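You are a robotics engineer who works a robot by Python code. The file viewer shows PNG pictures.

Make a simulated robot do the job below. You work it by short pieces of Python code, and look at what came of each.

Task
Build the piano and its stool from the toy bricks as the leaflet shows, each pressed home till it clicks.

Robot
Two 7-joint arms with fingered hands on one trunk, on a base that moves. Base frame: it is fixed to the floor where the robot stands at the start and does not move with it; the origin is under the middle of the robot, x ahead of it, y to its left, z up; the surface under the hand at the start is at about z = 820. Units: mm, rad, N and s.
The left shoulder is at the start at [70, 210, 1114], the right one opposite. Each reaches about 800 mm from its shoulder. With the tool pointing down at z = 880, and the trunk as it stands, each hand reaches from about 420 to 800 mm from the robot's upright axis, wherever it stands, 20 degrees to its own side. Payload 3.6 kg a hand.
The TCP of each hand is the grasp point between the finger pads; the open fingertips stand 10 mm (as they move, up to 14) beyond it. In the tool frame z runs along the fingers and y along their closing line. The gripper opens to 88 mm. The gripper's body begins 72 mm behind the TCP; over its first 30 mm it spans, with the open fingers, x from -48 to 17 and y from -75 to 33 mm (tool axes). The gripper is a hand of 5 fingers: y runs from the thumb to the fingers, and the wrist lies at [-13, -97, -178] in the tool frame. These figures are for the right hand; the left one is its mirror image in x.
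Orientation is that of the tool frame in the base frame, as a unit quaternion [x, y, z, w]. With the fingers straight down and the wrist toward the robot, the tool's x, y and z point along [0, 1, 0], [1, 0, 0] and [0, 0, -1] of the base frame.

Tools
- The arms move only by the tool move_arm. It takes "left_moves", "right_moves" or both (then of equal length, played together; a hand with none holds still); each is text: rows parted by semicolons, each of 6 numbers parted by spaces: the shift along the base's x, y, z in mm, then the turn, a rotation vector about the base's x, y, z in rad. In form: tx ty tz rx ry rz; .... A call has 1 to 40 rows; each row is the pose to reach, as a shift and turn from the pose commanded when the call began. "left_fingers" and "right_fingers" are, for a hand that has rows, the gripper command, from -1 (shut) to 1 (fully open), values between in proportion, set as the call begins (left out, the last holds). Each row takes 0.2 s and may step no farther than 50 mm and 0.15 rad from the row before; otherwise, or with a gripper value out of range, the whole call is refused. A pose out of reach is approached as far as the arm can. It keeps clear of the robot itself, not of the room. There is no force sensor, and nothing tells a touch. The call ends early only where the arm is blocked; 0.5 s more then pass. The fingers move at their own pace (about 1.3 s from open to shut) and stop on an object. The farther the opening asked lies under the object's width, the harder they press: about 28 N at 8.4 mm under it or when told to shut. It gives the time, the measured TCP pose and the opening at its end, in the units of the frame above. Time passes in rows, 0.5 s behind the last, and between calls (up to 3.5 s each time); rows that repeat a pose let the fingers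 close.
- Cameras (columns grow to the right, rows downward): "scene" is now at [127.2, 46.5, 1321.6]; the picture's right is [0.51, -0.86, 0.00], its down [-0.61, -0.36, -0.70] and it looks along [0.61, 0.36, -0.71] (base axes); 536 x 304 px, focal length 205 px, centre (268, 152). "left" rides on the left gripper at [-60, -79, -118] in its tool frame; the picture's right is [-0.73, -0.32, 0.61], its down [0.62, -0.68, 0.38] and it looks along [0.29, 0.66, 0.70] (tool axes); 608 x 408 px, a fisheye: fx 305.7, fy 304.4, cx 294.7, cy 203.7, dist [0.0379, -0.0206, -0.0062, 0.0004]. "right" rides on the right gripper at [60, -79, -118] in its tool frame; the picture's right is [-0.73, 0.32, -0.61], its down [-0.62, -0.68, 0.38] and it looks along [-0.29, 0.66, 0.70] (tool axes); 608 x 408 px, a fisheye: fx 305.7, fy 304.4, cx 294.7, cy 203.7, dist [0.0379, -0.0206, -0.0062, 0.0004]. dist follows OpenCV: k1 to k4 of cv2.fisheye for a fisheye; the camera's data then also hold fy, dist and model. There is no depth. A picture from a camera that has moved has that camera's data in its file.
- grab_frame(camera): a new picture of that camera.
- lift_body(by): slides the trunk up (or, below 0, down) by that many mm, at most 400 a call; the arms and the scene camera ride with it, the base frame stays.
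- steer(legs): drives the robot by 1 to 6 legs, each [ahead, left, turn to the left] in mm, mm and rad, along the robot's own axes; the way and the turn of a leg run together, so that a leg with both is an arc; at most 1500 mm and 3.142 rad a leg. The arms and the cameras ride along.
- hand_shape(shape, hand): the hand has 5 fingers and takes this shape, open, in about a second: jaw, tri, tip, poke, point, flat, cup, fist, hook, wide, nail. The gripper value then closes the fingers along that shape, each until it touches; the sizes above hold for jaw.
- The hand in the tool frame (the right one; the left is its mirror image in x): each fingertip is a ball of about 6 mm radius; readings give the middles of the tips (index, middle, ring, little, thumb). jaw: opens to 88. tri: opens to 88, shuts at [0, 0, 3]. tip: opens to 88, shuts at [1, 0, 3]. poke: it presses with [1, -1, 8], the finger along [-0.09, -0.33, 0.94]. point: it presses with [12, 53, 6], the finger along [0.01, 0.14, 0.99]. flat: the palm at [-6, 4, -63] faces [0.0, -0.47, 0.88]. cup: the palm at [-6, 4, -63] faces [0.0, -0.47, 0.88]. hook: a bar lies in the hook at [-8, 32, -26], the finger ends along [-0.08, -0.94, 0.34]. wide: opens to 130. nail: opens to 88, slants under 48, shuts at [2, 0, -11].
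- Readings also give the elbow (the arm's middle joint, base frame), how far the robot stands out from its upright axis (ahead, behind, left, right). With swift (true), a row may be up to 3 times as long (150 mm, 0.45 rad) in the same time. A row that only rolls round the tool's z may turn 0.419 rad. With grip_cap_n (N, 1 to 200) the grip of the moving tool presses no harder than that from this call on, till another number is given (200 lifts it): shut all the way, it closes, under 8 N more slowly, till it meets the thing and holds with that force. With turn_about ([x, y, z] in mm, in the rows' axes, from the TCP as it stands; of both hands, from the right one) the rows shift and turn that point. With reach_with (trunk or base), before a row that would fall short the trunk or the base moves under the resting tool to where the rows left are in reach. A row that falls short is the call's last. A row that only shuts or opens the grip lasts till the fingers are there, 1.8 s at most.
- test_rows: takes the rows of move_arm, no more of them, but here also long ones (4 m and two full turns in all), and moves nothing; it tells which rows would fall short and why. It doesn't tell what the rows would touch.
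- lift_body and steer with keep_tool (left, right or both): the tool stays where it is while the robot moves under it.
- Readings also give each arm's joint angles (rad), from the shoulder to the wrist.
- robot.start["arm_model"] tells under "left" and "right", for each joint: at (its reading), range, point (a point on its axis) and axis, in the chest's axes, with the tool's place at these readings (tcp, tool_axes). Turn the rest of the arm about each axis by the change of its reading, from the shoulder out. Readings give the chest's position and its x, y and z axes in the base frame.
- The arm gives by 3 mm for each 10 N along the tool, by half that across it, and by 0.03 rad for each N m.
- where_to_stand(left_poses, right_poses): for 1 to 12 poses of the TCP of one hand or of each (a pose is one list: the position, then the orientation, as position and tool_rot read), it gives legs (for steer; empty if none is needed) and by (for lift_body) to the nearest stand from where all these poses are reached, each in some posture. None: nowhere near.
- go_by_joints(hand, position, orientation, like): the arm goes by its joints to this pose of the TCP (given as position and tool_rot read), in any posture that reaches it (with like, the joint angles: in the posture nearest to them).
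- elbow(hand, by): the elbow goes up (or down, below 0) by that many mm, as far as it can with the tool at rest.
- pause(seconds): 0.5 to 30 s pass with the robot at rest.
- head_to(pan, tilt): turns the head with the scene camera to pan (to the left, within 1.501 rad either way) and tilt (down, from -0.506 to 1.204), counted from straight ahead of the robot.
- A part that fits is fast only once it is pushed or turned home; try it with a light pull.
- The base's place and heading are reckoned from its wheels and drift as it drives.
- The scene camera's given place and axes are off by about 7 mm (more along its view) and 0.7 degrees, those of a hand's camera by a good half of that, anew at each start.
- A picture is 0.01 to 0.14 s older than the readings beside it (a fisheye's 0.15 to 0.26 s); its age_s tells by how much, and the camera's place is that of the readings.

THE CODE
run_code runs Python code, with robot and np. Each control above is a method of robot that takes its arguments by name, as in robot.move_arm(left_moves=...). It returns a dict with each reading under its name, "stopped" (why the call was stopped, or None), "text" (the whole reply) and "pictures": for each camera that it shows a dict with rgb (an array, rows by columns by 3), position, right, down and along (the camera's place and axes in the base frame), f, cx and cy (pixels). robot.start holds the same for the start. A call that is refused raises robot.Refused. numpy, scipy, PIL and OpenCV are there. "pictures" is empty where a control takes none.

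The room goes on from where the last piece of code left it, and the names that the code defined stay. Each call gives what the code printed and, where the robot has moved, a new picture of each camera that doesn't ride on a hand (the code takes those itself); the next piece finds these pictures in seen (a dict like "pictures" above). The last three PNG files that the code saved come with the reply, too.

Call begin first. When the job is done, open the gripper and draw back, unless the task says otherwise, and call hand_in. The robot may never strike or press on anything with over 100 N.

Request:
begin()

```text
The code runs in /workdir/runs/start0.
clock: 0.0
left_position: [363.7, 456.9, 1108.6]
left_tool_rot: [0.708, 0.706, -0.001, -0.001]
left_grip_width: 87.9
left_shape: jaw
left_fingertips: [[-4.8, 49.0, 1.5], [9.3, 49.6, 3.2], [22.5, 50.6, -0.2], [36.1, 47.8, -15.7], [-0.4, -50.3, 0.6]]
left_joint angles: [0.916, 2.053, -0.565, 2.025, 1.904, -1.155, 0.182]
left_elbow: [-17.5, 486.9, 1211.3]
right_position: [470.5, 54.4, 1095.0]
right_tool_rot: [0.707, 0.707, -0.001, 0.0]
right_grip_width: 87.4
right_shape: jaw
right_fingertips: [[4.6, 49.7, 2.3], [-9.4, 49.2, 2.0], [-23.2, 50.0, 0.0], [-36.4, 47.4, -16.5], [0.3, -50.2, 0.8]]
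right_joint angles: [2.222, 0.211, -1.747, 1.772, -1.6, 1.398, -1.58]
right_elbow: [313.7, -247.9, 1297.4]
trunk travel left (down, up): [-650.0, 290.0]
robot x, y, heading: [0.7, 1.7, -0.001]
stands out: [535.0, 267.0, 558.0, 300.0]
chest position: [3.1, 2.9, 1113.8]
chest axes: [[1.0, 0.0, -0.0018], [0.0, 1.0, -0.0017], [0.0018, 0.0017, 1.0]]
head pan, tilt: [0.534, 0.787]
at 0 s; pictures: scene
```

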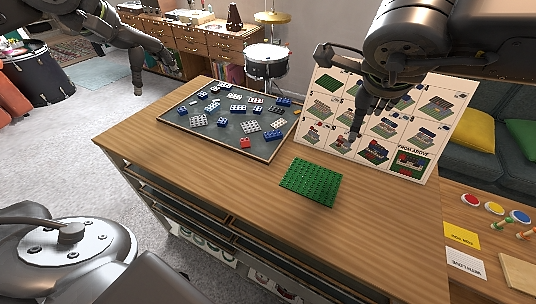

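```python
from PIL import Image
import cv2, json
def save(p,name,scale=2):
    im=Image.fromarray(np.asarray(p['rgb']).astype(np.uint8))
    im=im.resize((int(im.width*scale),int(im.height*scale)),Image.LANCZOS)
    im.save(name)
print({k:v for k,v in robot.start.items() if k not in('pictures','text')})
for c in ['scene','left','right']:
    r=robot.grab_frame(camera=c)
    p=r['pictures'][c]
    print({k:v for k,v in p.items() if k!='rgb'})
    save(p,c+'.png',2.5)
```

```text
{'stopped': None, 'clock': 0.0, 'left_position': [363.7, 456.9, 1108.6], 'left_tool_rot': [0.708, 0.706, -0.001, -0.001], 'left_grip_width': 87.9, 'left_shape': 'jaw', 'left_fingertips': [[-4.8, 49.0, 1.5], [9.3, 49.6, 3.2], [22.5, 50.6, -0.2], [36.1, 47.8, -15.7], [-0.4, -50.3, 0.6]], 'left_joint angles': [0.916, 2.053, -0.565, 2.025, 1.904, -1.155, 0.182], 'left_elbow': [-17.5, 486.9, 1211.3], 'right_position': [470.5, 54.4, 1095.0], 'right_tool_rot': [0.707, 0.707, -0.001, 0.0], 'right_grip_width': 87.4, 'right_shape': 'jaw', 'right_fingertips': [[4.6, 49.7, 2.3], [-9.4, 49.2, 2.0], [-23.2, 50.0, 0.0], [-36.4, 47.4, -16.5], [0.3, -50.2, 0.8]], 'right_joint angles': [2.222, 0.211, -1.747, 1.772, -1.6, 1.398, -1.58], 'right_elbow': [313.7, -247.9, 1297.4], 'trunk travel left (down, up)': [-650.0, 290.0], 'robot x, y, heading': [0.7, 1.7, -0.001], 'stands out': [535.0, 267.0, 558.0, 300.0], 'chest position': [3.1, 2.9, 1113.8], 'chest axes': [[1.0, 0.0, -0.0018], [0.0, 1.0, -0.0017], [0.0018, 0.0017, 1.0]], 'head pan, tilt': [0.534, 0.787], 'arm_model': {'left': {'at': [0.91682, 2.05233, -0.56461, 2.02406, 1.90415, -1.15541, 0.18134], 'range': [[-1.15192, 2.96706], [-0.40143, 2.56563], [-2.56563, 2.56563], [0.03491, 2.51327], [-2.86234, 2.86234], [-1.41372, 1.41372], [-3.00197, 3.00197]], 'point':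 [[68.0, 140.5, 0.5], [68.0, 208.4, 0.6], [34.2, 289.9, 26.6], [-19.0, 487.4, 98.5], [72.3, 498.3, 131.4], [262.6, 465.5, 175.3], [295.8, 465.6, 131.4]], 'axis': [[0.0, -1.0, -0.0017], [0.6069, -0.0013, 0.7947], [0.3681, -0.8858, -0.2826], [0.2702, 0.3928, -0.879], [-0.961, 0.1656, -0.2214], [-0.1437, -0.9833, -0.1114], [-0.6039, -0.002, 0.797]], 'slides': [False, False, False, False, False, False, False], 'tcp': [359.9, 453.3, -2.3], 'tool_axes': [[0.0, 1.0, 0.0025], [1.0, 0.0, 0.0026], [0.0026, 0.0025, -1.0]]}, 'right': {'at': [2.2225, 0.21188, -1.74638, 1.77221, -1.60082, 1.39836, -1.57882], 'range': [[-1.15192, 2.96706], [-0.40143, 2.56563], [-2.56563, 2.56563], [0.03491, 2.51327], [-2.86234, 2.86234], [-1.41372, 1.41372], [-3.00197, 3.00197]], 'point': [[68.0, -144.2, 0.0], [68.0, -212.2, -0.1], [139.5, -231.6, 54.6], [314.0, -248.9, 181.8], [348.0, -157.5, 186.6], [369.8, 37.6, 160.9], [403.0, 37.7, 117.1]], 'axis': [[0.0, -1.0, -0.0017], [0.6079, 0.0013, -0.794], [0.7762, -0.2113, 0.594], [-0.5695, 0.1694, 0.8044], [0.1099, 0.9854, -0.1297], [-0.7972, 0.0094, -0.6037], [0.6037, 0.0019, -0.7972]], 'slides': [False, False, False, False, False, False, False], 'tcp': [467.1, 50.6, -16.7], 'tool_axes': [[0.0, 1.0, 0.0023], [1.0, 0.0, 0.0024], [0.0024, 0.0023, -1.0]]}}}
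{'position': array([ 127.2,   46.5, 1321.6]), 'right': array([ 5.093e-01, -8.606e-01,  5.000e-04]), 'down': array([-0.6113, -0.3622, -0.7036]), 'along': array([ 0.6057,  0.3581, -0.7105]), 'f': 204.6, 'cx': 268.0, 'cy': 152.0, 'age_s': 0.038}
{'position': array([ 283.5,  395.6, 1228.3]), 'right': array([-0.3245, -0.7268, -0.6053]), 'down': array([-0.6819,  0.6233, -0.3827]), 'along': array([ 0.6555,  0.2886, -0.6979]), 'f': 305.7, 'cx': 294.7, 'cy': 203.7, 'fy': 304.4, 'dist': array([ 0.0379, -0.0206, -0.0062,  0.0004]), 'model': 'fisheye', 'age_s': 0.189}
{'position': array([ 390. ,  114.1, 1213.8]), 'right': array([ 0.3251, -0.7252,  0.607 ]), 'down': array([-0.6822, -0.6244, -0.3805]), 'along': array([ 0.6549, -0.2903, -0.6978]), 'f': 305.7, 'cx': 294.7, 'cy': 203.7, 'fy': 304.4, 'dist': array([ 0.0379, -0.0206, -0.0062,  0.0004]), 'model': 'fisheye', 'age_s': 0.162}
at 0 s; pictures: scene.png, left.png, right.png
```

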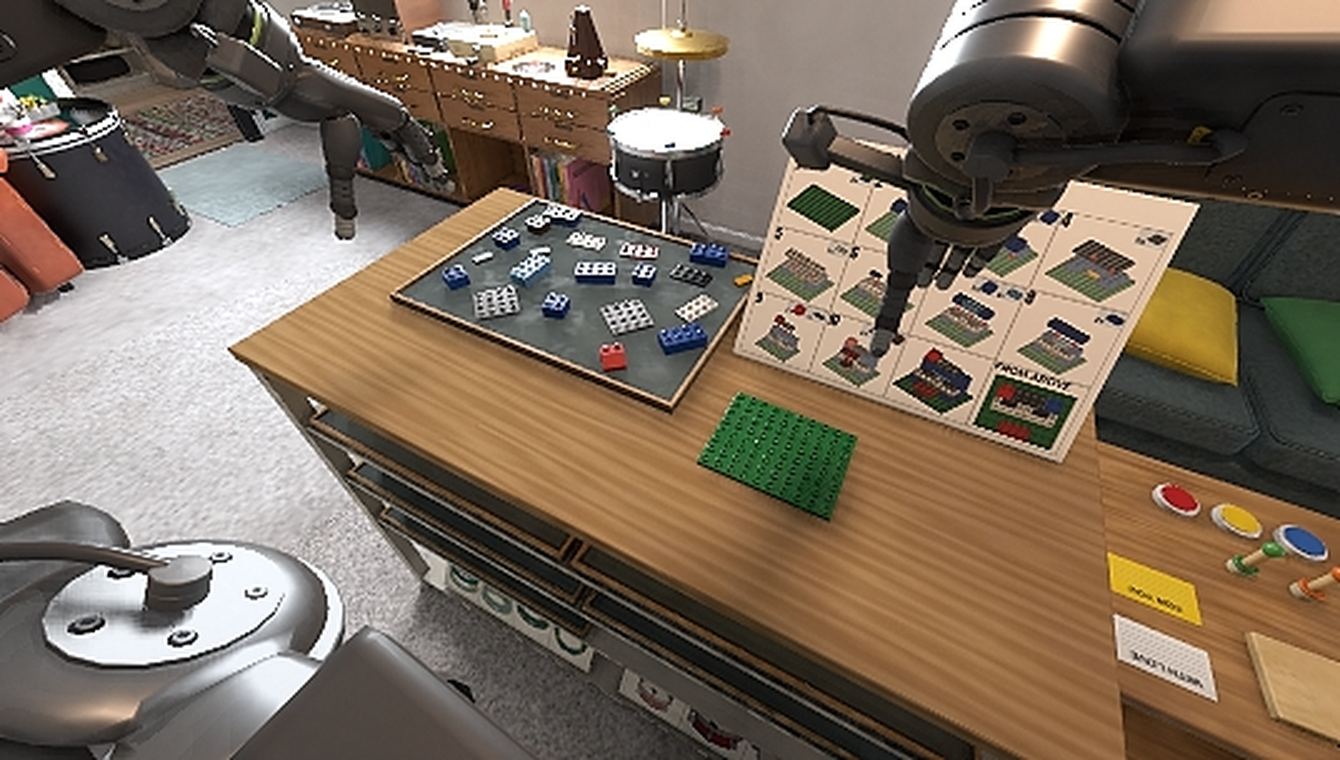

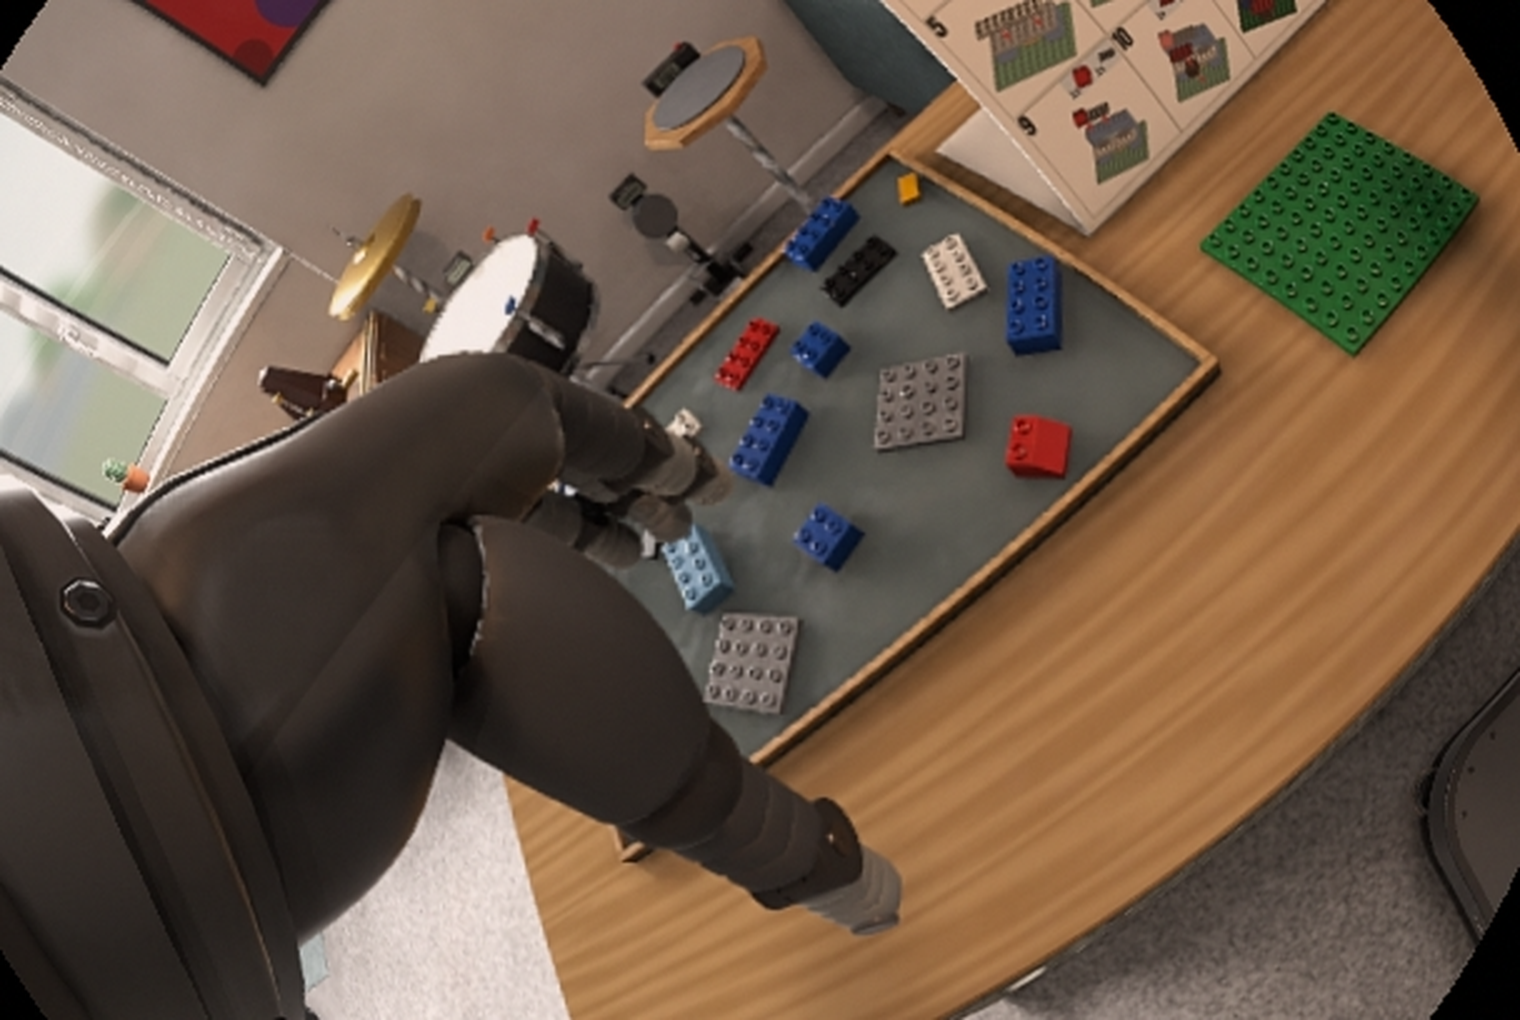

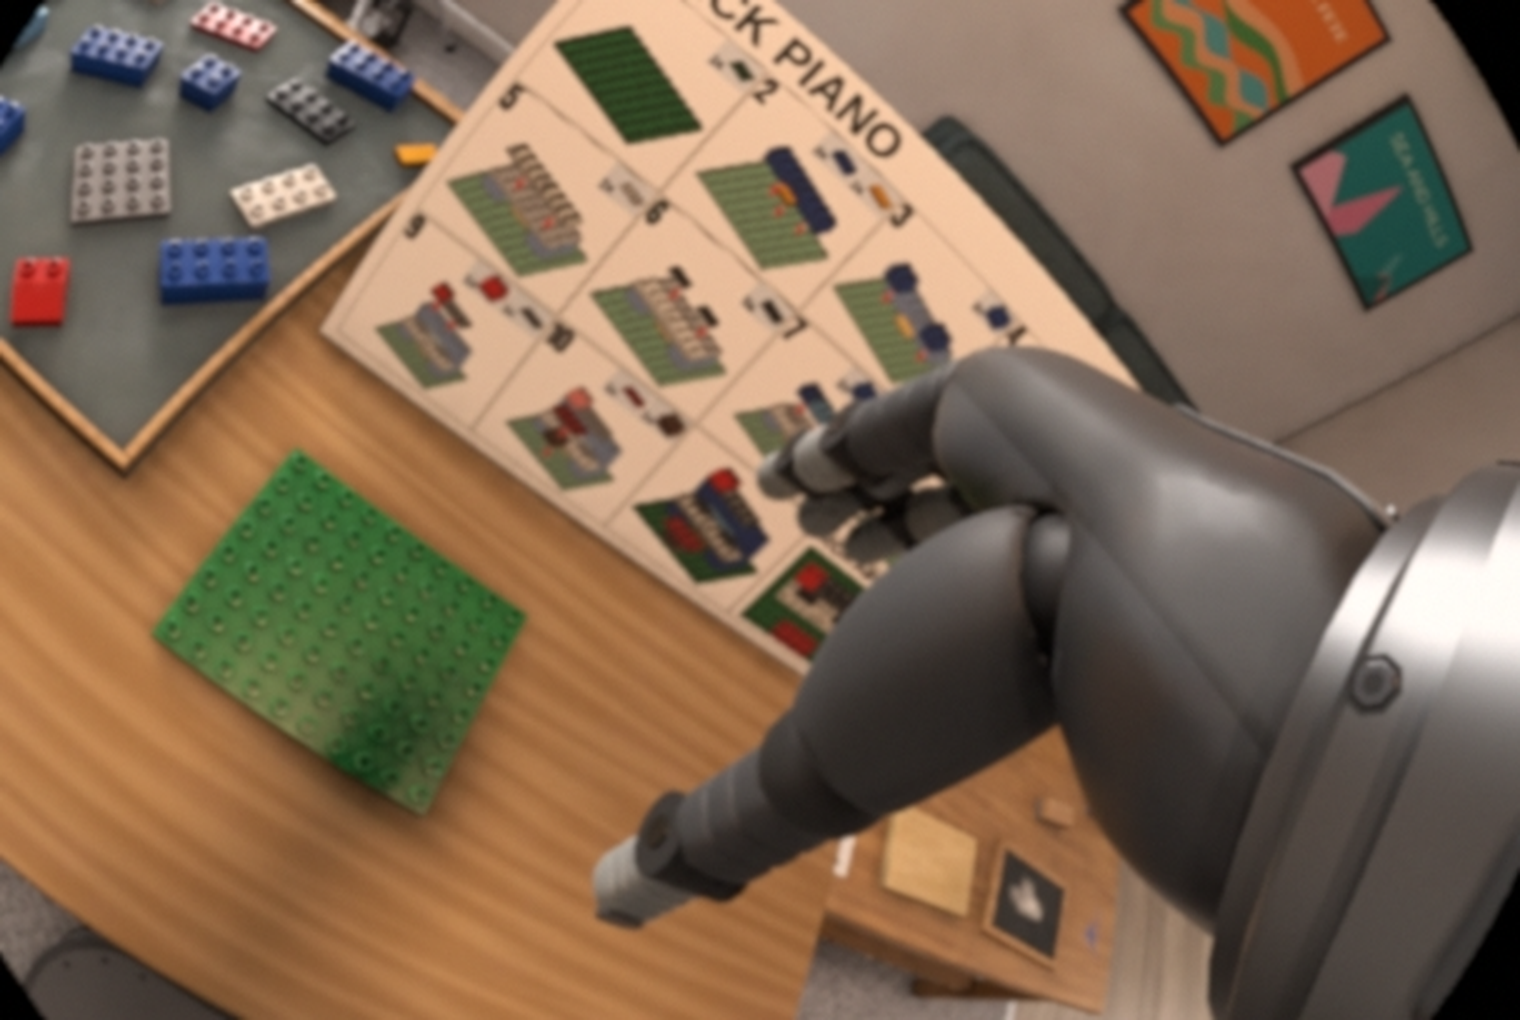

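```python
import time
from scipy.spatial.transform import Rotation as Rot
def grab(c):
    r=robot.grab_frame(camera=c); p=r['pictures'][c]; return p
def camR(p):
    R=np.stack([p['right'],p['down'],p['along']],1).astype(float)
    u,s,vt=np.linalg.svd(R); return u@vt
def proj(p,P):
    P=np.asarray(P,float); sh=P.shape[:-1]
    X=(P.reshape(-1,3)-p['position'])@camR(p)
    if p.get('model')=='fisheye':
        r=np.hypot(X[:,0],X[:,1]); th=np.arctan2(r,X[:,2]); k=p['dist']
        td=th*(1+k[0]*th**2+k[1]*th**4+k[2]*th**6+k[3]*th**8)
        s=td/np.maximum(r,1e-9)
        uv=np.stack([p['f']*X[:,0]*s+p['cx'],p['fy']*X[:,1]*s+p['cy']],1)
        uv[th>1.4]=-1000
    else:
        uv=np.stack([p['f']*X[:,0]/X[:,2]+p['cx'],p['f']*X[:,1]/X[:,2]+p['cy']],1)
        uv[X[:,2]<=0]=-1000
    return uv.reshape(sh+(2,))
def ray(p,uv):
    uv=np.asarray(uv,float).reshape(-1,2)
    if p.get('model')=='fisheye':
        x=(uv[:,0]-p['cx'])/p['f']; y=(uv[:,1]-p['cy'])/p['fy']; td=np.hypot(x,y); th=td.copy(); k=p['dist']
        for i in range(20):
            f=th*(1+k[0]*th**2+k[1]*th**4+k[2]*th**6+k[3]*th**8)-td
            df=1+3*k[0]*th**2+5*k[1]*th**4+7*k[2]*th**6+9*k[3]*th**8
            th-=f/df
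        s=np.sin(th)/np.maximum(td,1e-9)
        d=np.stack([x*s,y*s,np.cos(th)],1)
    else:
        d=np.stack([(uv[:,0]-p['cx'])/p['f'],(uv[:,1]-p['cy'])/p['f'],np.ones(len(uv))],1)
        d/=np.linalg.norm(d,axis=1)[:,None]
    return d@camR(p).T
def onz(p,uv,z):
    d=ray(p,uv); t=(z-p['position'][2])/d[:,2]
    return p['position']+d*t[:,None]
def tri(obs):
    A=np.zeros((3,3));b=np.zeros(3)
    for p,uv in obs:
        d=ray(p,uv)[0]; M=np.eye(3)-np.outer(d,d); A+=M; b+=M@p['position']
    X=np.linalg.solve(A,b)
    return X,[np.round(proj(p,X)-uv,1) for p,uv in obs]
np.set_printoptions(precision=2,suppress=True,linewidth=160)
S0=grab('scene');L0=grab('left');R0=grab('right')
def q(u,v,s=2.5): return np.array([(u+.5)/s-.5,(v+.5)/s-.5])
pts={'bp_nl':[(698,461),(1201,245),(152,634)],'bp_fl':[(739,392),(1333,113),(298,449)],'bp_fr':[(857,437),(1478,200),(527,615)],'bp_nr':[(829,519),(1355,353),(423,815)],
'leaf_bl':[(735,353),(1088,234),(321,329)],'tray_nr':[(672,405),(1217,360),(124,465)]}
for k,v in pts.items():
    print(k,tri([(S0,q(*v[0])),(L0,q(*v[1])),(R0,q(*v[2]))]))
print(onz(S0,[q(1060,462),q(230,348),q(500,187),q(1100,440),q(392,294),q(535,198)],820))
```

```text
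bp_nl (array([471.33, 203.12, 861.97]), [array([  3. , -12.6]), array([42.1, 24.8]), array([  3.7, -28.8])])
bp_fl (array([485.1 , 164.11, 960.1 ]), [array([ 4.8, -7.3]), array([-6.3,  2.8]), array([-14.8,  24.9])])
bp_fr (array([492.41,  59.25, 901.21]), [array([-6.3,  4. ]), array([-26.3, -38.8]), array([-27.1,  37.1])])
bp_nr (array([518.6 ,  45.57, 666.63]), [array([-5.1,  9.4]), array([ 14.5, -19.4]), array([-11.8, -29. ])])
leaf_bl (array([638.29, 240.5 , 834.08]), [array([ 0.6, -0.1]), array([-0.6, -0.1]), array([-1.4,  0.5])])
tray_nr (array([494.92, 257.84, 847.42]), [array([1.2, 0.7]), array([-1.4, -1. ]), array([-3.2, -0.5])])
[[ 674.11 -169.74  820.  ]
 [ 282.36  892.25  820.  ]
 [ 880.71  930.22  820.  ]
 [ 736.95 -210.79  820.  ]
 [ 493.42  799.98  820.  ]
 [ 879.64  828.34  820.  ]]
at 0 s; pictures: none, as the robot has not moved
```

```python
pts={'bp_nl':[(698,461),(1355,353),(152,634)],'bp_fl':[(739,392),(1201,245),(298,449)],'bp_fr':[(857,437),(1333,113),(527,615)],'bp_nr':[(829,519),(1478,200),(423,815)]}
for k,v in pts.items():
    print(k,tri([(S0,q(*v[0])),(L0,q(*v[1])),(R0,q(*v[2]))]), tri([(L0,q(*v[1])),(R0,q(*v[2]))])[0])
def ortho(p,x0,x1,y0,y1,z,s=3):
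    # picture up = +x, left = +y
    xs=x1-(np.arange(int((x1-x0)*s))+.5)/s; ys=y1-(np.arange(int((y1-y0)*s))+.5)/s
    X,Y=np.meshgrid(xs,ys,indexing='ij')
    uv=proj(p,np.stack([X,Y,np.full_like(X,z)],-1)).astype(np.float32)
    return cv2.remap(np.asarray(p['rgb']).astype(np.uint8),uv[...,0],uv[...,1],cv2.INTER_CUBIC)
def grid(im,x0,x1,y0,y1,s,step=50):
    im=im.copy()
    for x in np.arange(np.ceil(x0/step)*step,x1,step):
        v=int((x1-x)*s); cv2.line(im,(0,v),(12,v),(255,255,0),1); cv2.putText(im,'%g'%x,(14,v+4),0,.4,(255,255,0),1)
    for y in np.arange(np.ceil(y0/step)*step,y1,step):
        u=int((y1-y)*s); cv2.line(im,(u,0),(u,12),(255,255,0),1); cv2.putText(im,'%g'%y,(u-10,24),0,.4,(255,255,0),1)
    for x in np.arange(np.ceil(x0/step)*step,x1,step):
        for y in np.arange(np.ceil(y0/step)*step,y1,step):
            cv2.circle(im,(int((y1-y)*s),int((x1-x)*s)),1,(255,255,0),-1)
    return im
a=(300,900,-250,900)
Image.fromarray(grid(ortho(S0,*a,830,1.3),*a,1.3)).save('o1.png')
Image.fromarray(grid(ortho(L0,*a,830,1.3),*a,1.3)).save('o2.png')
```

```text
bp_nl (array([444.76, 193.47, 836.8 ]), [array([1.3, 0.4]), array([-1.3, -0.7]), array([-3.3,  0.2])]) [446.52 190.8  831.84]
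bp_fl (array([568.33, 199.61, 837.28]), [array([1.2, 0.3]), array([-1.1, -0.7]), array([-3.1,  0.1])]) [571.79 197.01 832.18]
bp_fr (array([573.73,  46.43, 839.41]), [array([ 1.3, -0.4]), array([-1.2, -0.5]), array([-3.3,  1.7])]) [577.57  42.43 835.48]
bp_nr (array([452.98,  39.27, 834.93]), [array([ 1.8, -0.1]), array([-1. , -0.4]), array([-3.8,  1. ])]) [455.71  33.96 829.23]
at 0 s; pictures: o1.png, o2.png
```

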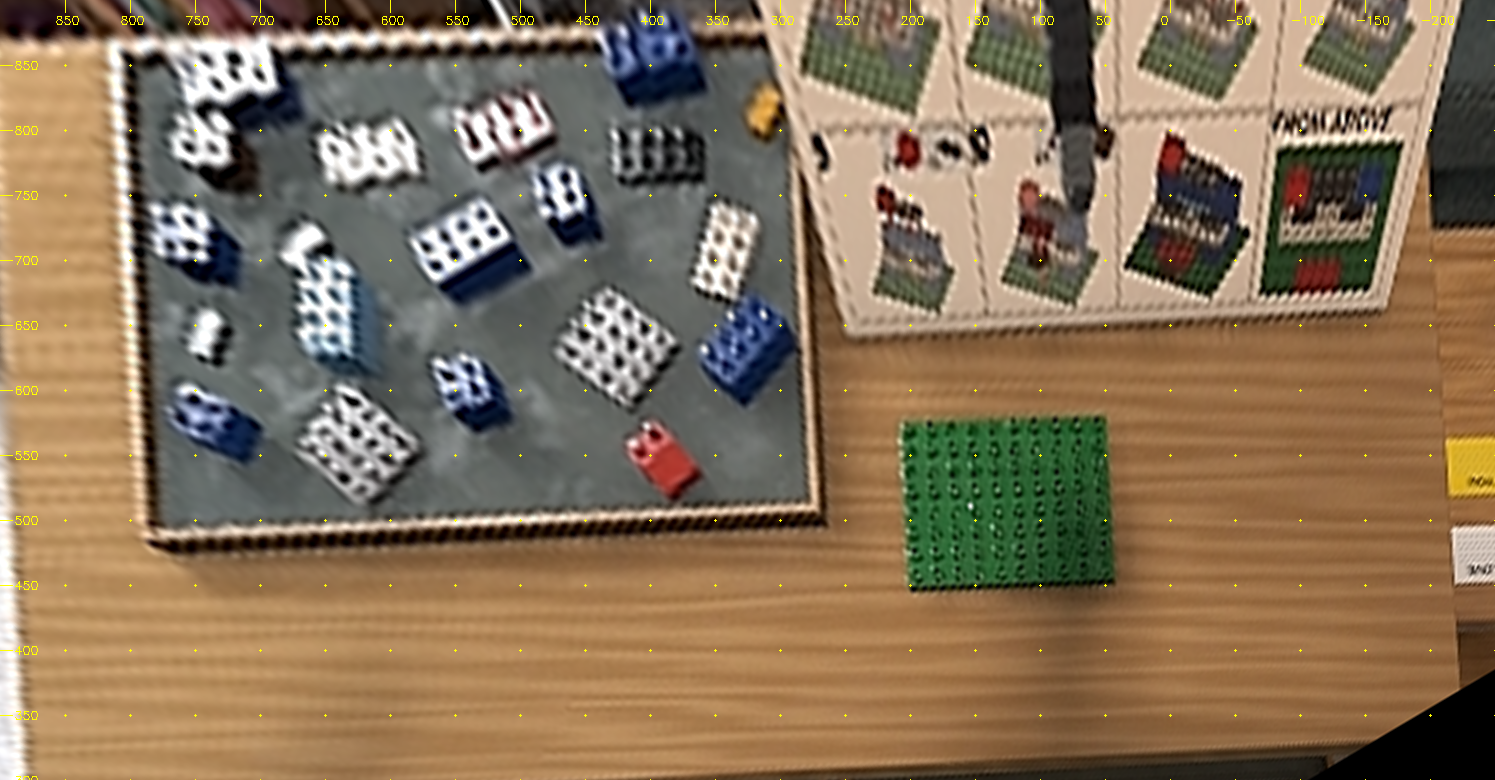

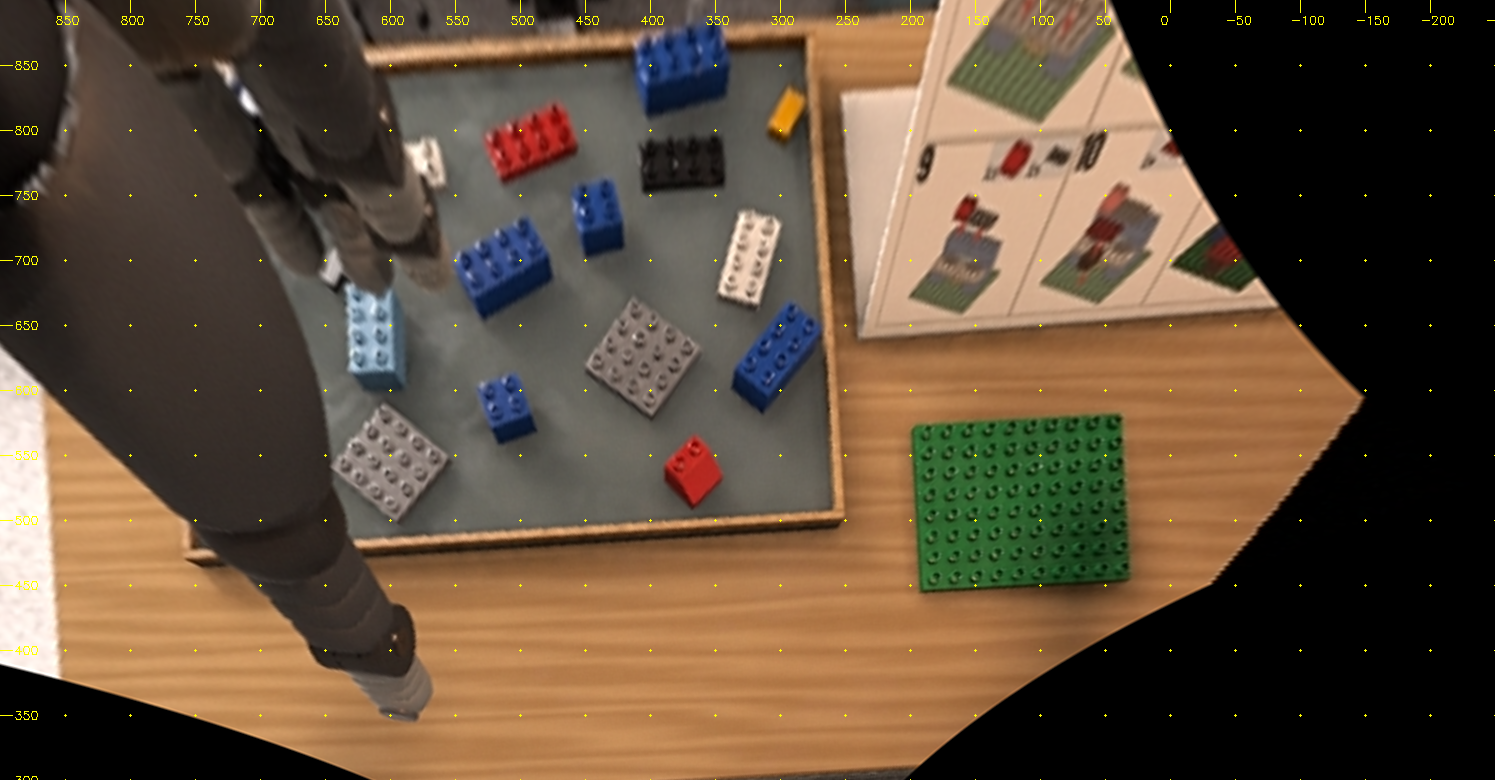

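```python
ST=dict(robot.start)
def upd(r):
    for k,v in r.items():
        if k not in('pictures','text'): ST[k]=v
    if r.get('stopped'): print('STOPPED:',r['stopped'])
    return r
def pose(h): return np.array(ST[h+'_position'],float),Rot.from_quat(ST[h+'_tool_rot'])
R_DOWN=Rot.from_matrix(np.array([[0,1,0],[1,0,0],[0,0,-1.]]).T)
def Rz(d): return Rot.from_euler('z',d,degrees=True)
def Ry(d): return Rot.from_euler('y',d,degrees=True)
def Rx(d): return Rot.from_euler('x',d,degrees=True)
CMD={h:pose(h) for h in('left','right')}
def rows_to(p0,R0,wps,step=40,rstep=0.12):
    rows=[];pc,Rc=p0,R0
    for wp in wps:
        p,R=wp[0],wp[1]; st=wp[2] if len(wp)>2 else step
        p=np.array(pc if p is None else p,float); R=Rc if R is None else R
        rv=(R*Rc.inv()).as_rotvec()
        n=int(max(1,np.ceil(np.linalg.norm(p-pc)/st-1e-6),np.ceil(np.linalg.norm(rv)/rstep-1e-6)))
        for i in range(1,n+1):
            rows.append((pc+(p-pc)*i/n,Rot.from_rotvec(rv*i/n)*Rc))
        pc,Rc=p,R
    return rows
def fmt(rows,p0,R0):
    return '; '.join(' '.join('%.4f'%v for v in list(p-p0)+list((R*R0.inv()).as_rotvec())) for p,R in rows)
def path(h,wps,g=None,step=40,rstep=0.12,hold=0,quiet=False,**kw):
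    p0,R0=CMD[h]
    rows=rows_to(p0,R0,wps,step,rstep); rows+= [rows[-1]]*hold
    r=None
    while rows:
        p0,R0=CMD[h]
        n=0
        while n<min(40,len(rows)) and (rows[n][1]*R0.inv()).magnitude()<2.8: n+=1
        ch,rows=rows[:n],rows[n:]
        a={h+'_moves':fmt(ch,p0,R0)}
        if g is not None: a[h+'_fingers']=g
        r=upd(robot.move_arm(**a,**kw)); CMD[h]=ch[-1]
        pm,Rm=pose(h); e=pm-CMD[h][0]; er=(Rm*CMD[h][1].inv()).as_rotvec()
        if r.get('stopped') or np.linalg.norm(e)>25:
            print(r['text']); CMD[h]=pose(h); break
    if not quiet: print(h,'at',pm,'err',e,'roterr(deg)',np.degrees(er),'w',ST[h+'_grip_width'])
    return r
def move(h,p=None,R=None,g=None,**kw): return path(h,[(p,R)],g,**kw)
def test(h,wps):
    p0,R0=CMD[h]; rows=rows_to(p0,R0,wps,1000,1.0)
    r=robot.test_rows(**{h+'_moves':fmt(rows,p0,R0)}); return r['text']
print(test('right',[((400,-350,1100),R_DOWN)]))
r=move('right',(400,-350,1100),R_DOWN); print(r['text'])
r=upd(robot.head_to(pan=0.05,tilt=0.6)); S1=grab('scene'); save(S1,'scene.png',3)
```

```text
right hand would fall short: row 1 (row 1: joint 1, 6 at its end (1 is at the shoulder); short by 39.0 mm and 0.0 rad; another posture of the arm reaches the last pose; with reach_with the robot looks for a place from which the rows are in reach)
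right fingertips at the last pose, as now bent (base frame): [[448.0, -346.0, 1099.0], [449.0, -360.0, 1098.0], [449.0, -374.0, 1101.0], [447.0, -387.0, 1117.0], [349.0, -351.0, 1100.0]]
clock: 3.1
left_position: [364.0, 455.9, 1108.6]
left_tool_rot: [0.708, 0.706, -0.002, 0.0]
left_grip_width: 87.9
left_shape: jaw
left_fingertips: [[-4.8, 49.0, 1.5], [9.3, 49.6, 3.2], [22.5, 50.6, -0.2], [36.1, 47.8, -15.7], [-0.4, -50.3, 0.6]]
left_joint angles: [0.913, 2.047, -0.559, 2.016, 1.906, -1.162, 0.18]
left_elbow: [-12.0, 487.8, 1209.1]
right_position: [411.1, -315.4, 1099.0]
right_tool_rot: [0.707, 0.707, -0.001, 0.0]
right_grip_width: 87.6
right_shape: jaw
right_fingertips: [[4.6, 49.7, 2.3], [-9.4, 49.2, 2.0], [-23.2, 50.0, 0.0], [-36.4, 47.4, -16.5], [0.3, -50.2, 0.8]]
right_joint angles: [2.95, 1.401, -2.41, 2.231, -1.55, 1.414, -2.363]
right_elbow: [105.8, -511.8, 1179.8]
right hand out of reach, approached as far as the arm can: row 11 (row 11: joint 1, 6 at its end (1 is at the shoulder); short by 39.0 mm and 0.0 rad)
right joints allow a turn about the tool's z of: [0.0, -0.349]
trunk travel left (down, up): [-650.0, 290.0]
robot x, y, heading: [0.7, 1.7, -0.001]
stands out: [474.0, 267.0, 557.0, 580.0]
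chest position: [1.0, 0.8, 1111.9]
chest axes: [[1.0, 0.0, -0.001], [0.0, 1.0, -0.0002], [0.001, 0.0002, 1.0]]
head pan, tilt: [0.534, 0.787]
right at [ 411.1 -315.4 1099. ] err [11.1 34.6 -1. ] roterr(deg) [-0.08  0.08  0.  ] w 87.6
clock: 3.1
left_position: [364.0, 455.9, 1108.6]
left_tool_rot: [0.708, 0.706, -0.002, 0.0]
left_grip_width: 87.9
left_shape: jaw
left_fingertips: [[-4.8, 49.0, 1.5], [9.3, 49.6, 3.2], [22.5, 50.6, -0.2], [36.1, 47.8, -15.7], [-0.4, -50.3, 0.6]]
left_joint angles: [0.913, 2.047, -0.559, 2.016, 1.906, -1.162, 0.18]
left_elbow: [-12.0, 487.8, 1209.1]
right_position: [411.1, -315.4, 1099.0]
right_tool_rot: [0.707, 0.707, -0.001, 0.0]
right_grip_width: 87.6
right_shape: jaw
right_fingertips: [[4.6, 49.7, 2.3], [-9.4, 49.2, 2.0], [-23.2, 50.0, 0.0], [-36.4, 47.4, -16.5], [0.3, -50.2, 0.8]]
right_joint angles: [2.95, 1.401, -2.41, 2.231, -1.55, 1.414, -2.363]
right_elbow: [105.8, -511.8, 1179.8]
right hand out of reach, approached as far as the arm can: row 11 (row 11: joint 1, 6 at its end (1 is at the shoulder); short by 39.0 mm and 0.0 rad)
right joints allow a turn about the tool's z of: [0.0, -0.349]
trunk travel left (down, up): [-650.0, 290.0]
robot x, y, heading: [0.7, 1.7, -0.001]
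stands out: [474.0, 267.0, 557.0, 580.0]
chest position: [1.0, 0.8, 1111.9]
chest axes: [[1.0, 0.0, -0.001], [0.0, 1.0, -0.0002], [0.001, 0.0002, 1.0]]
head pan, tilt: [0.534, 0.787]
at 4 s; pictures: scene, scene.png
```

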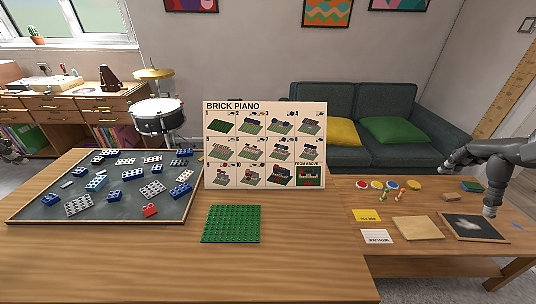

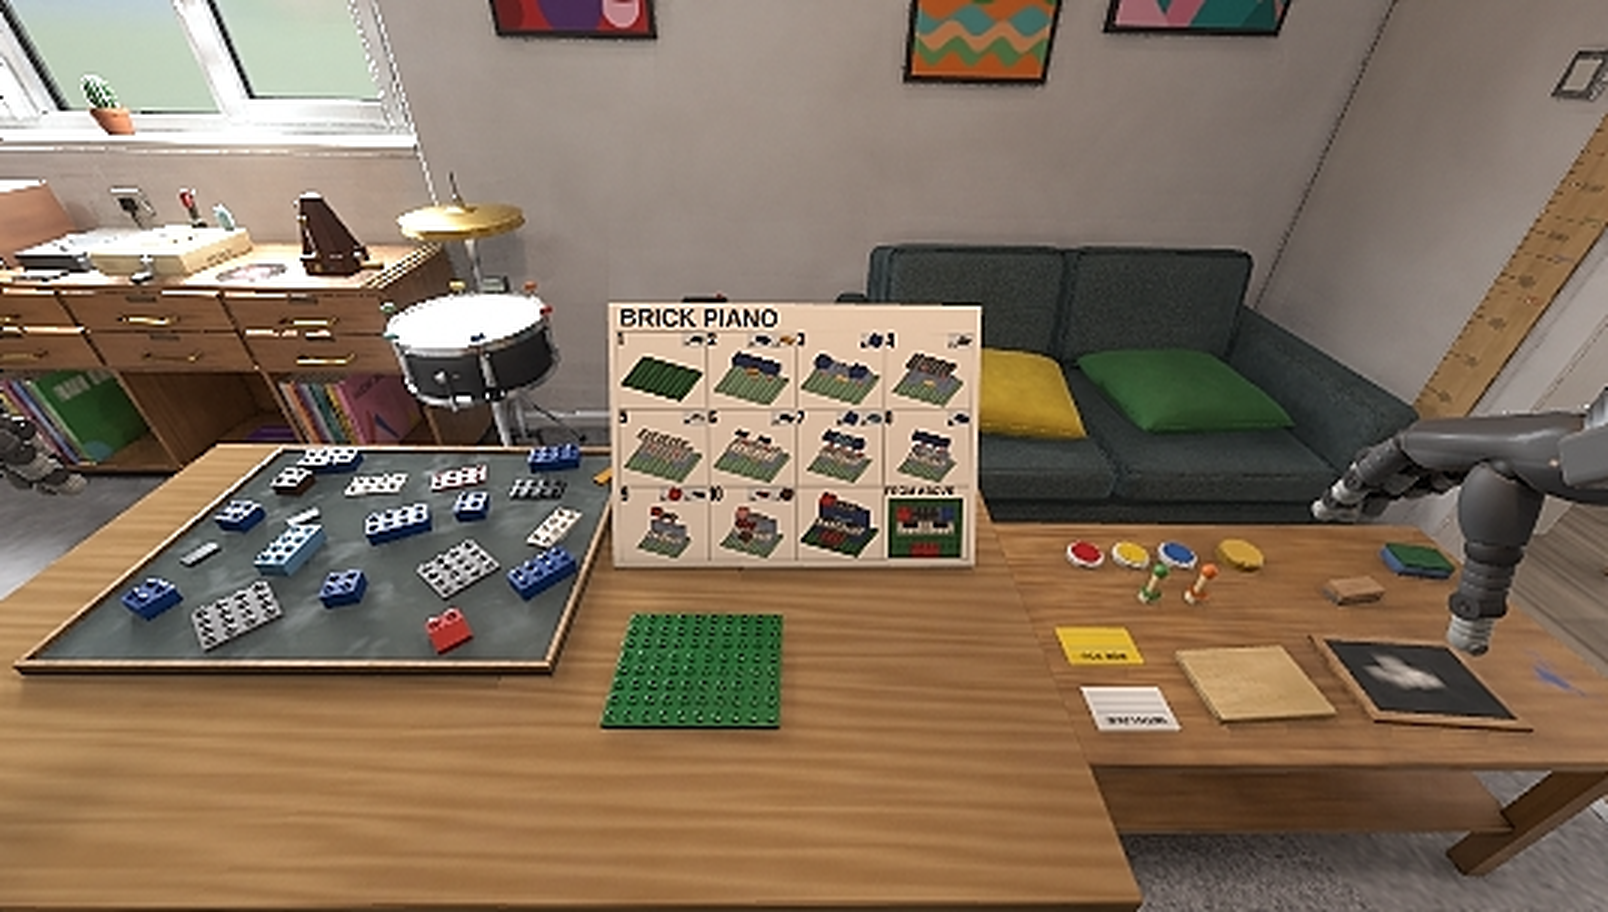

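```python
bl=onz(S1,q(613,567,3),825)[0]; br=onz(S1,q(975,567,3),825)[0]; print(bl,br)
# assume rectangle: top corners along up direction
from scipy.optimize import least_squares
ex=(br-bl)/np.linalg.norm(br-bl); back=np.cross([0,0,1],ex)
def f(v):
    up=back*v[0]+np.array([0,0,v[1]])
    return np.r_[proj(S1,bl+up)-q(610,304,3),proj(S1,br+up)-q(981,307,3)]
s=least_squares(f,[100,200]); print(s.x,s.fun,np.linalg.norm(br-bl),np.linalg.norm(s.x))
up=back*s.x[0]+np.array([0,0,s.x[1]]); LH=np.linalg.norm(up); LW=np.linalg.norm(br-bl); eu=up/LH
def leaf(p,u0=0,u1=None,v0=0,v1=None,s=3):
    u1=LW if u1 is None else u1; v1=LH if v1 is None else v1
    U,V=np.meshgrid(u0+(np.arange(int((u1-u0)*s))+.5)/s, v1-(np.arange(int((v1-v0)*s))+.5)/s)
    uv=proj(p,bl+U[...,None]*ex+V[...,None]*eu).astype(np.float32)
    return cv2.remap(np.asarray(p['rgb']).astype(np.uint8),uv[...,0],uv[...,1],cv2.INTER_CUBIC)
Image.fromarray(leaf(R0,-20,LW+20,-20,LH+20)).save('o1.png')
print(robot.start['arm_model']['left'])
```

```text
[655.68 255.45 825.  ] [ 676.7 -168.3  825. ]
[156.6  259.11] [-0.55  0.49 -0.62 -0.49] 424.27451706184684 302.75847246841744
{'at': [0.91682, 2.05233, -0.56461, 2.02406, 1.90415, -1.15541, 0.18134], 'range': [[-1.15192, 2.96706], [-0.40143, 2.56563], [-2.56563, 2.56563], [0.03491, 2.51327], [-2.86234, 2.86234], [-1.41372, 1.41372], [-3.00197, 3.00197]], 'point': [[68.0, 140.5, 0.5], [68.0, 208.4, 0.6], [34.2, 289.9, 26.6], [-19.0, 487.4, 98.5], [72.3, 498.3, 131.4], [262.6, 465.5, 175.3], [295.8, 465.6, 131.4]], 'axis': [[0.0, -1.0, -0.0017], [0.6069, -0.0013, 0.7947], [0.3681, -0.8858, -0.2826], [0.2702, 0.3928, -0.879], [-0.961, 0.1656, -0.2214], [-0.1437, -0.9833, -0.1114], [-0.6039, -0.002, 0.797]], 'slides': [False, False, False, False, False, False, False], 'tcp':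 [359.9, 453.3, -2.3], 'tool_axes': [[0.0, 1.0, 0.0025], [1.0, 0.0, 0.0026], [0.0026, 0.0025, -1.0]]}
at 4 s; pictures: o1.png
```

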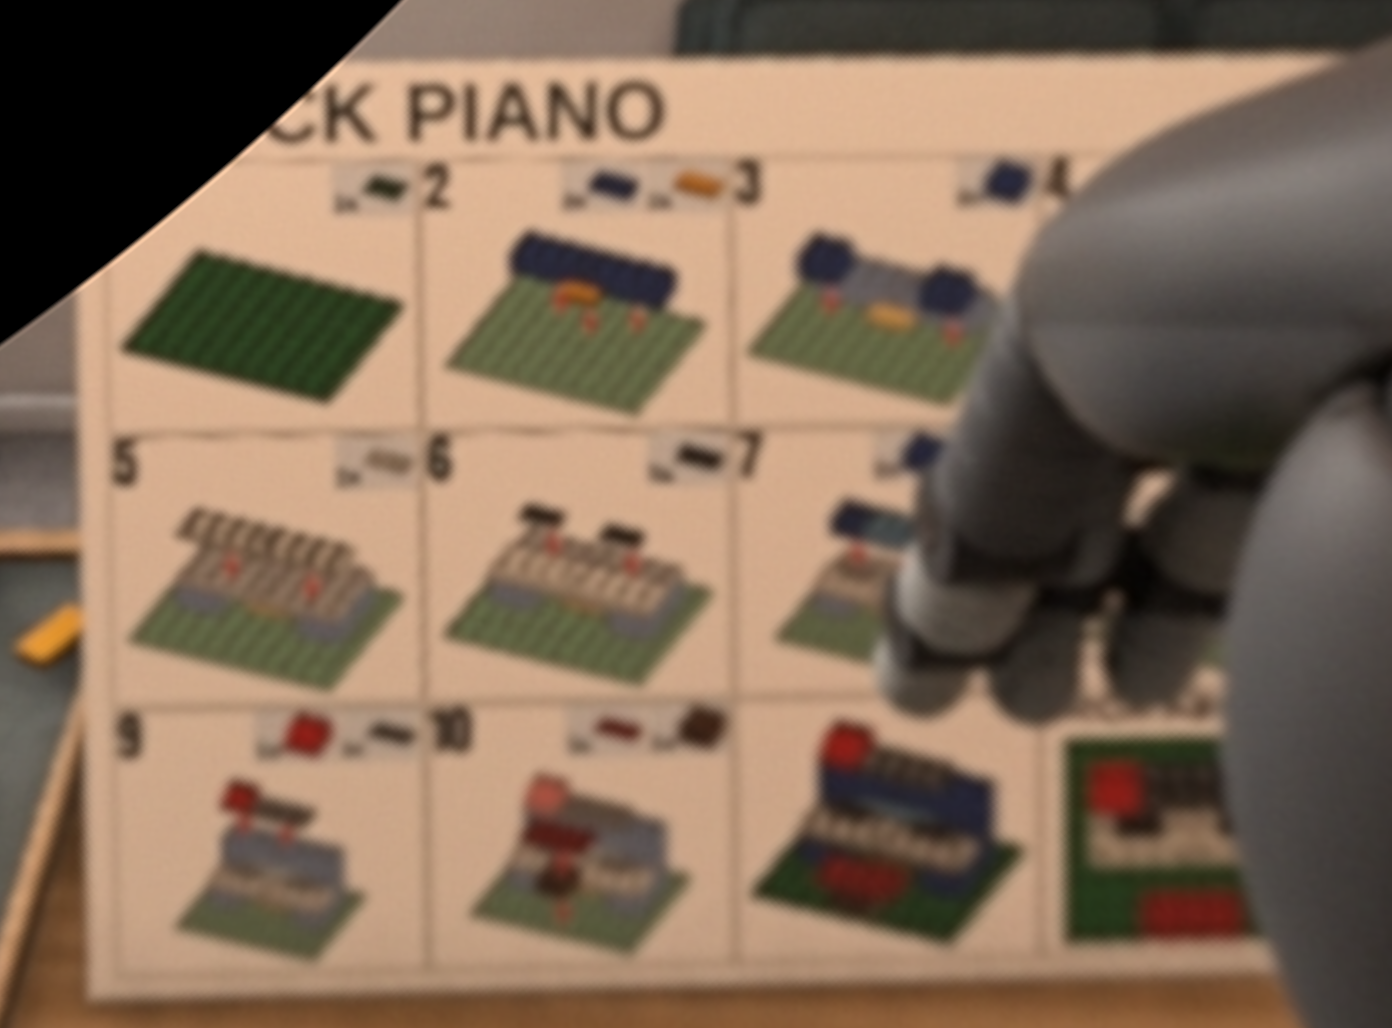

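```python
ln=np.cross(ex,eu); print(ln)
CAMT={'left':np.array([-60,-79,-118.]),'right':np.array([60,-79,-118.])}
r=upd(robot.hand_shape(shape='fist',hand='left')); print(ST['left_fingertips'])
box=np.array([[x,y,z] for x in(-23,48) for y in(-44,35) for z in(-109,-10)],float)
def viewpose(u,v,d,R):
    c=bl+u*ex+v*eu+d*ln
    p=c-R.apply(CAMT['left']); B=p+R.apply(box)
    return p,((B-bl)@ln).min(),B[:,2].min()
Rv=Ry(-10)*Rz(15)*R_DOWN
for u,v in [(110,210),(110,110),(300,210),(300,110)]:
    p,c,z=viewpose(u,v,200,Rv); print(p,c,z); print(test('left',[(p,Rv)]).split('\n')[0])
```

```text
[-0.85 -0.04  0.52]
[[-4.0, -5.2, -46.6], [8.2, -5.7, -43.6], [21.0, -8.8, -47.9], [31.8, -9.0, -52.0], [-17.4, 16.9, -15.6]]
[ 679.    220.89 1002.52] 50.58490673644915 1002.8318196384489
every row is in reach
[627.34 218.33 916.94] 50.58490673644914 917.2476751124938
every row is in reach
[ 688.42   31.12 1002.52] 50.58490673644913 1002.8318196384489
left hand would fall short: row 1 (row 1: joint 1, 2 at its end (1 is at the shoulder); short by 124.0 mm and 0.07 rad; another posture of the arm reaches the last pose; with reach_with the robot looks for a place from which the rows are in reach)
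[636.76  28.56 916.94] 50.58490673644912 917.2476751124938
left hand would fall short: row 1 (row 1: joint 1, 2 at its end (1 is at the shoulder); short by 117.0 mm and 0.07 rad; another posture of the arm reaches the last pose; with reach_with the robot looks for a place from which the rows are in reach)
at 6 s; pictures: scene
```

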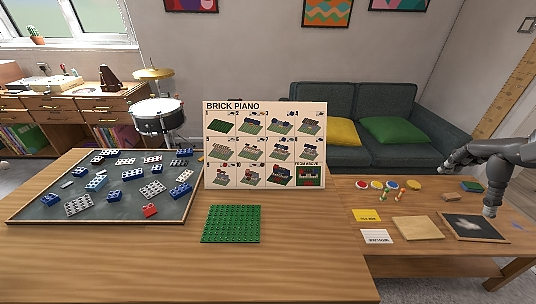

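```python
p,c,z=viewpose(110,210,215,Rv)
path('left',[((500,300,1080),Rv),(p,Rv)])
LA=grab('left'); save(LA,'left.png',2)
Image.fromarray(leaf(LA,-10,330,-10,LH,4)).save('o1.png')
print(ST['left_joint angles'],ST['left_elbow'])
```

```text
left at [ 666.9  219.  1011. ] err [ 0.72 -1.25  0.72] roterr(deg) [ 0.07 -0.05  0.35] w 0.0
[-0.979, 2.555, 0.834, 1.531, 1.251, -0.869, 1.4] [303.6, 362.2, 1247.5]
at 10 s; pictures: scene, left.png, o1.png
```

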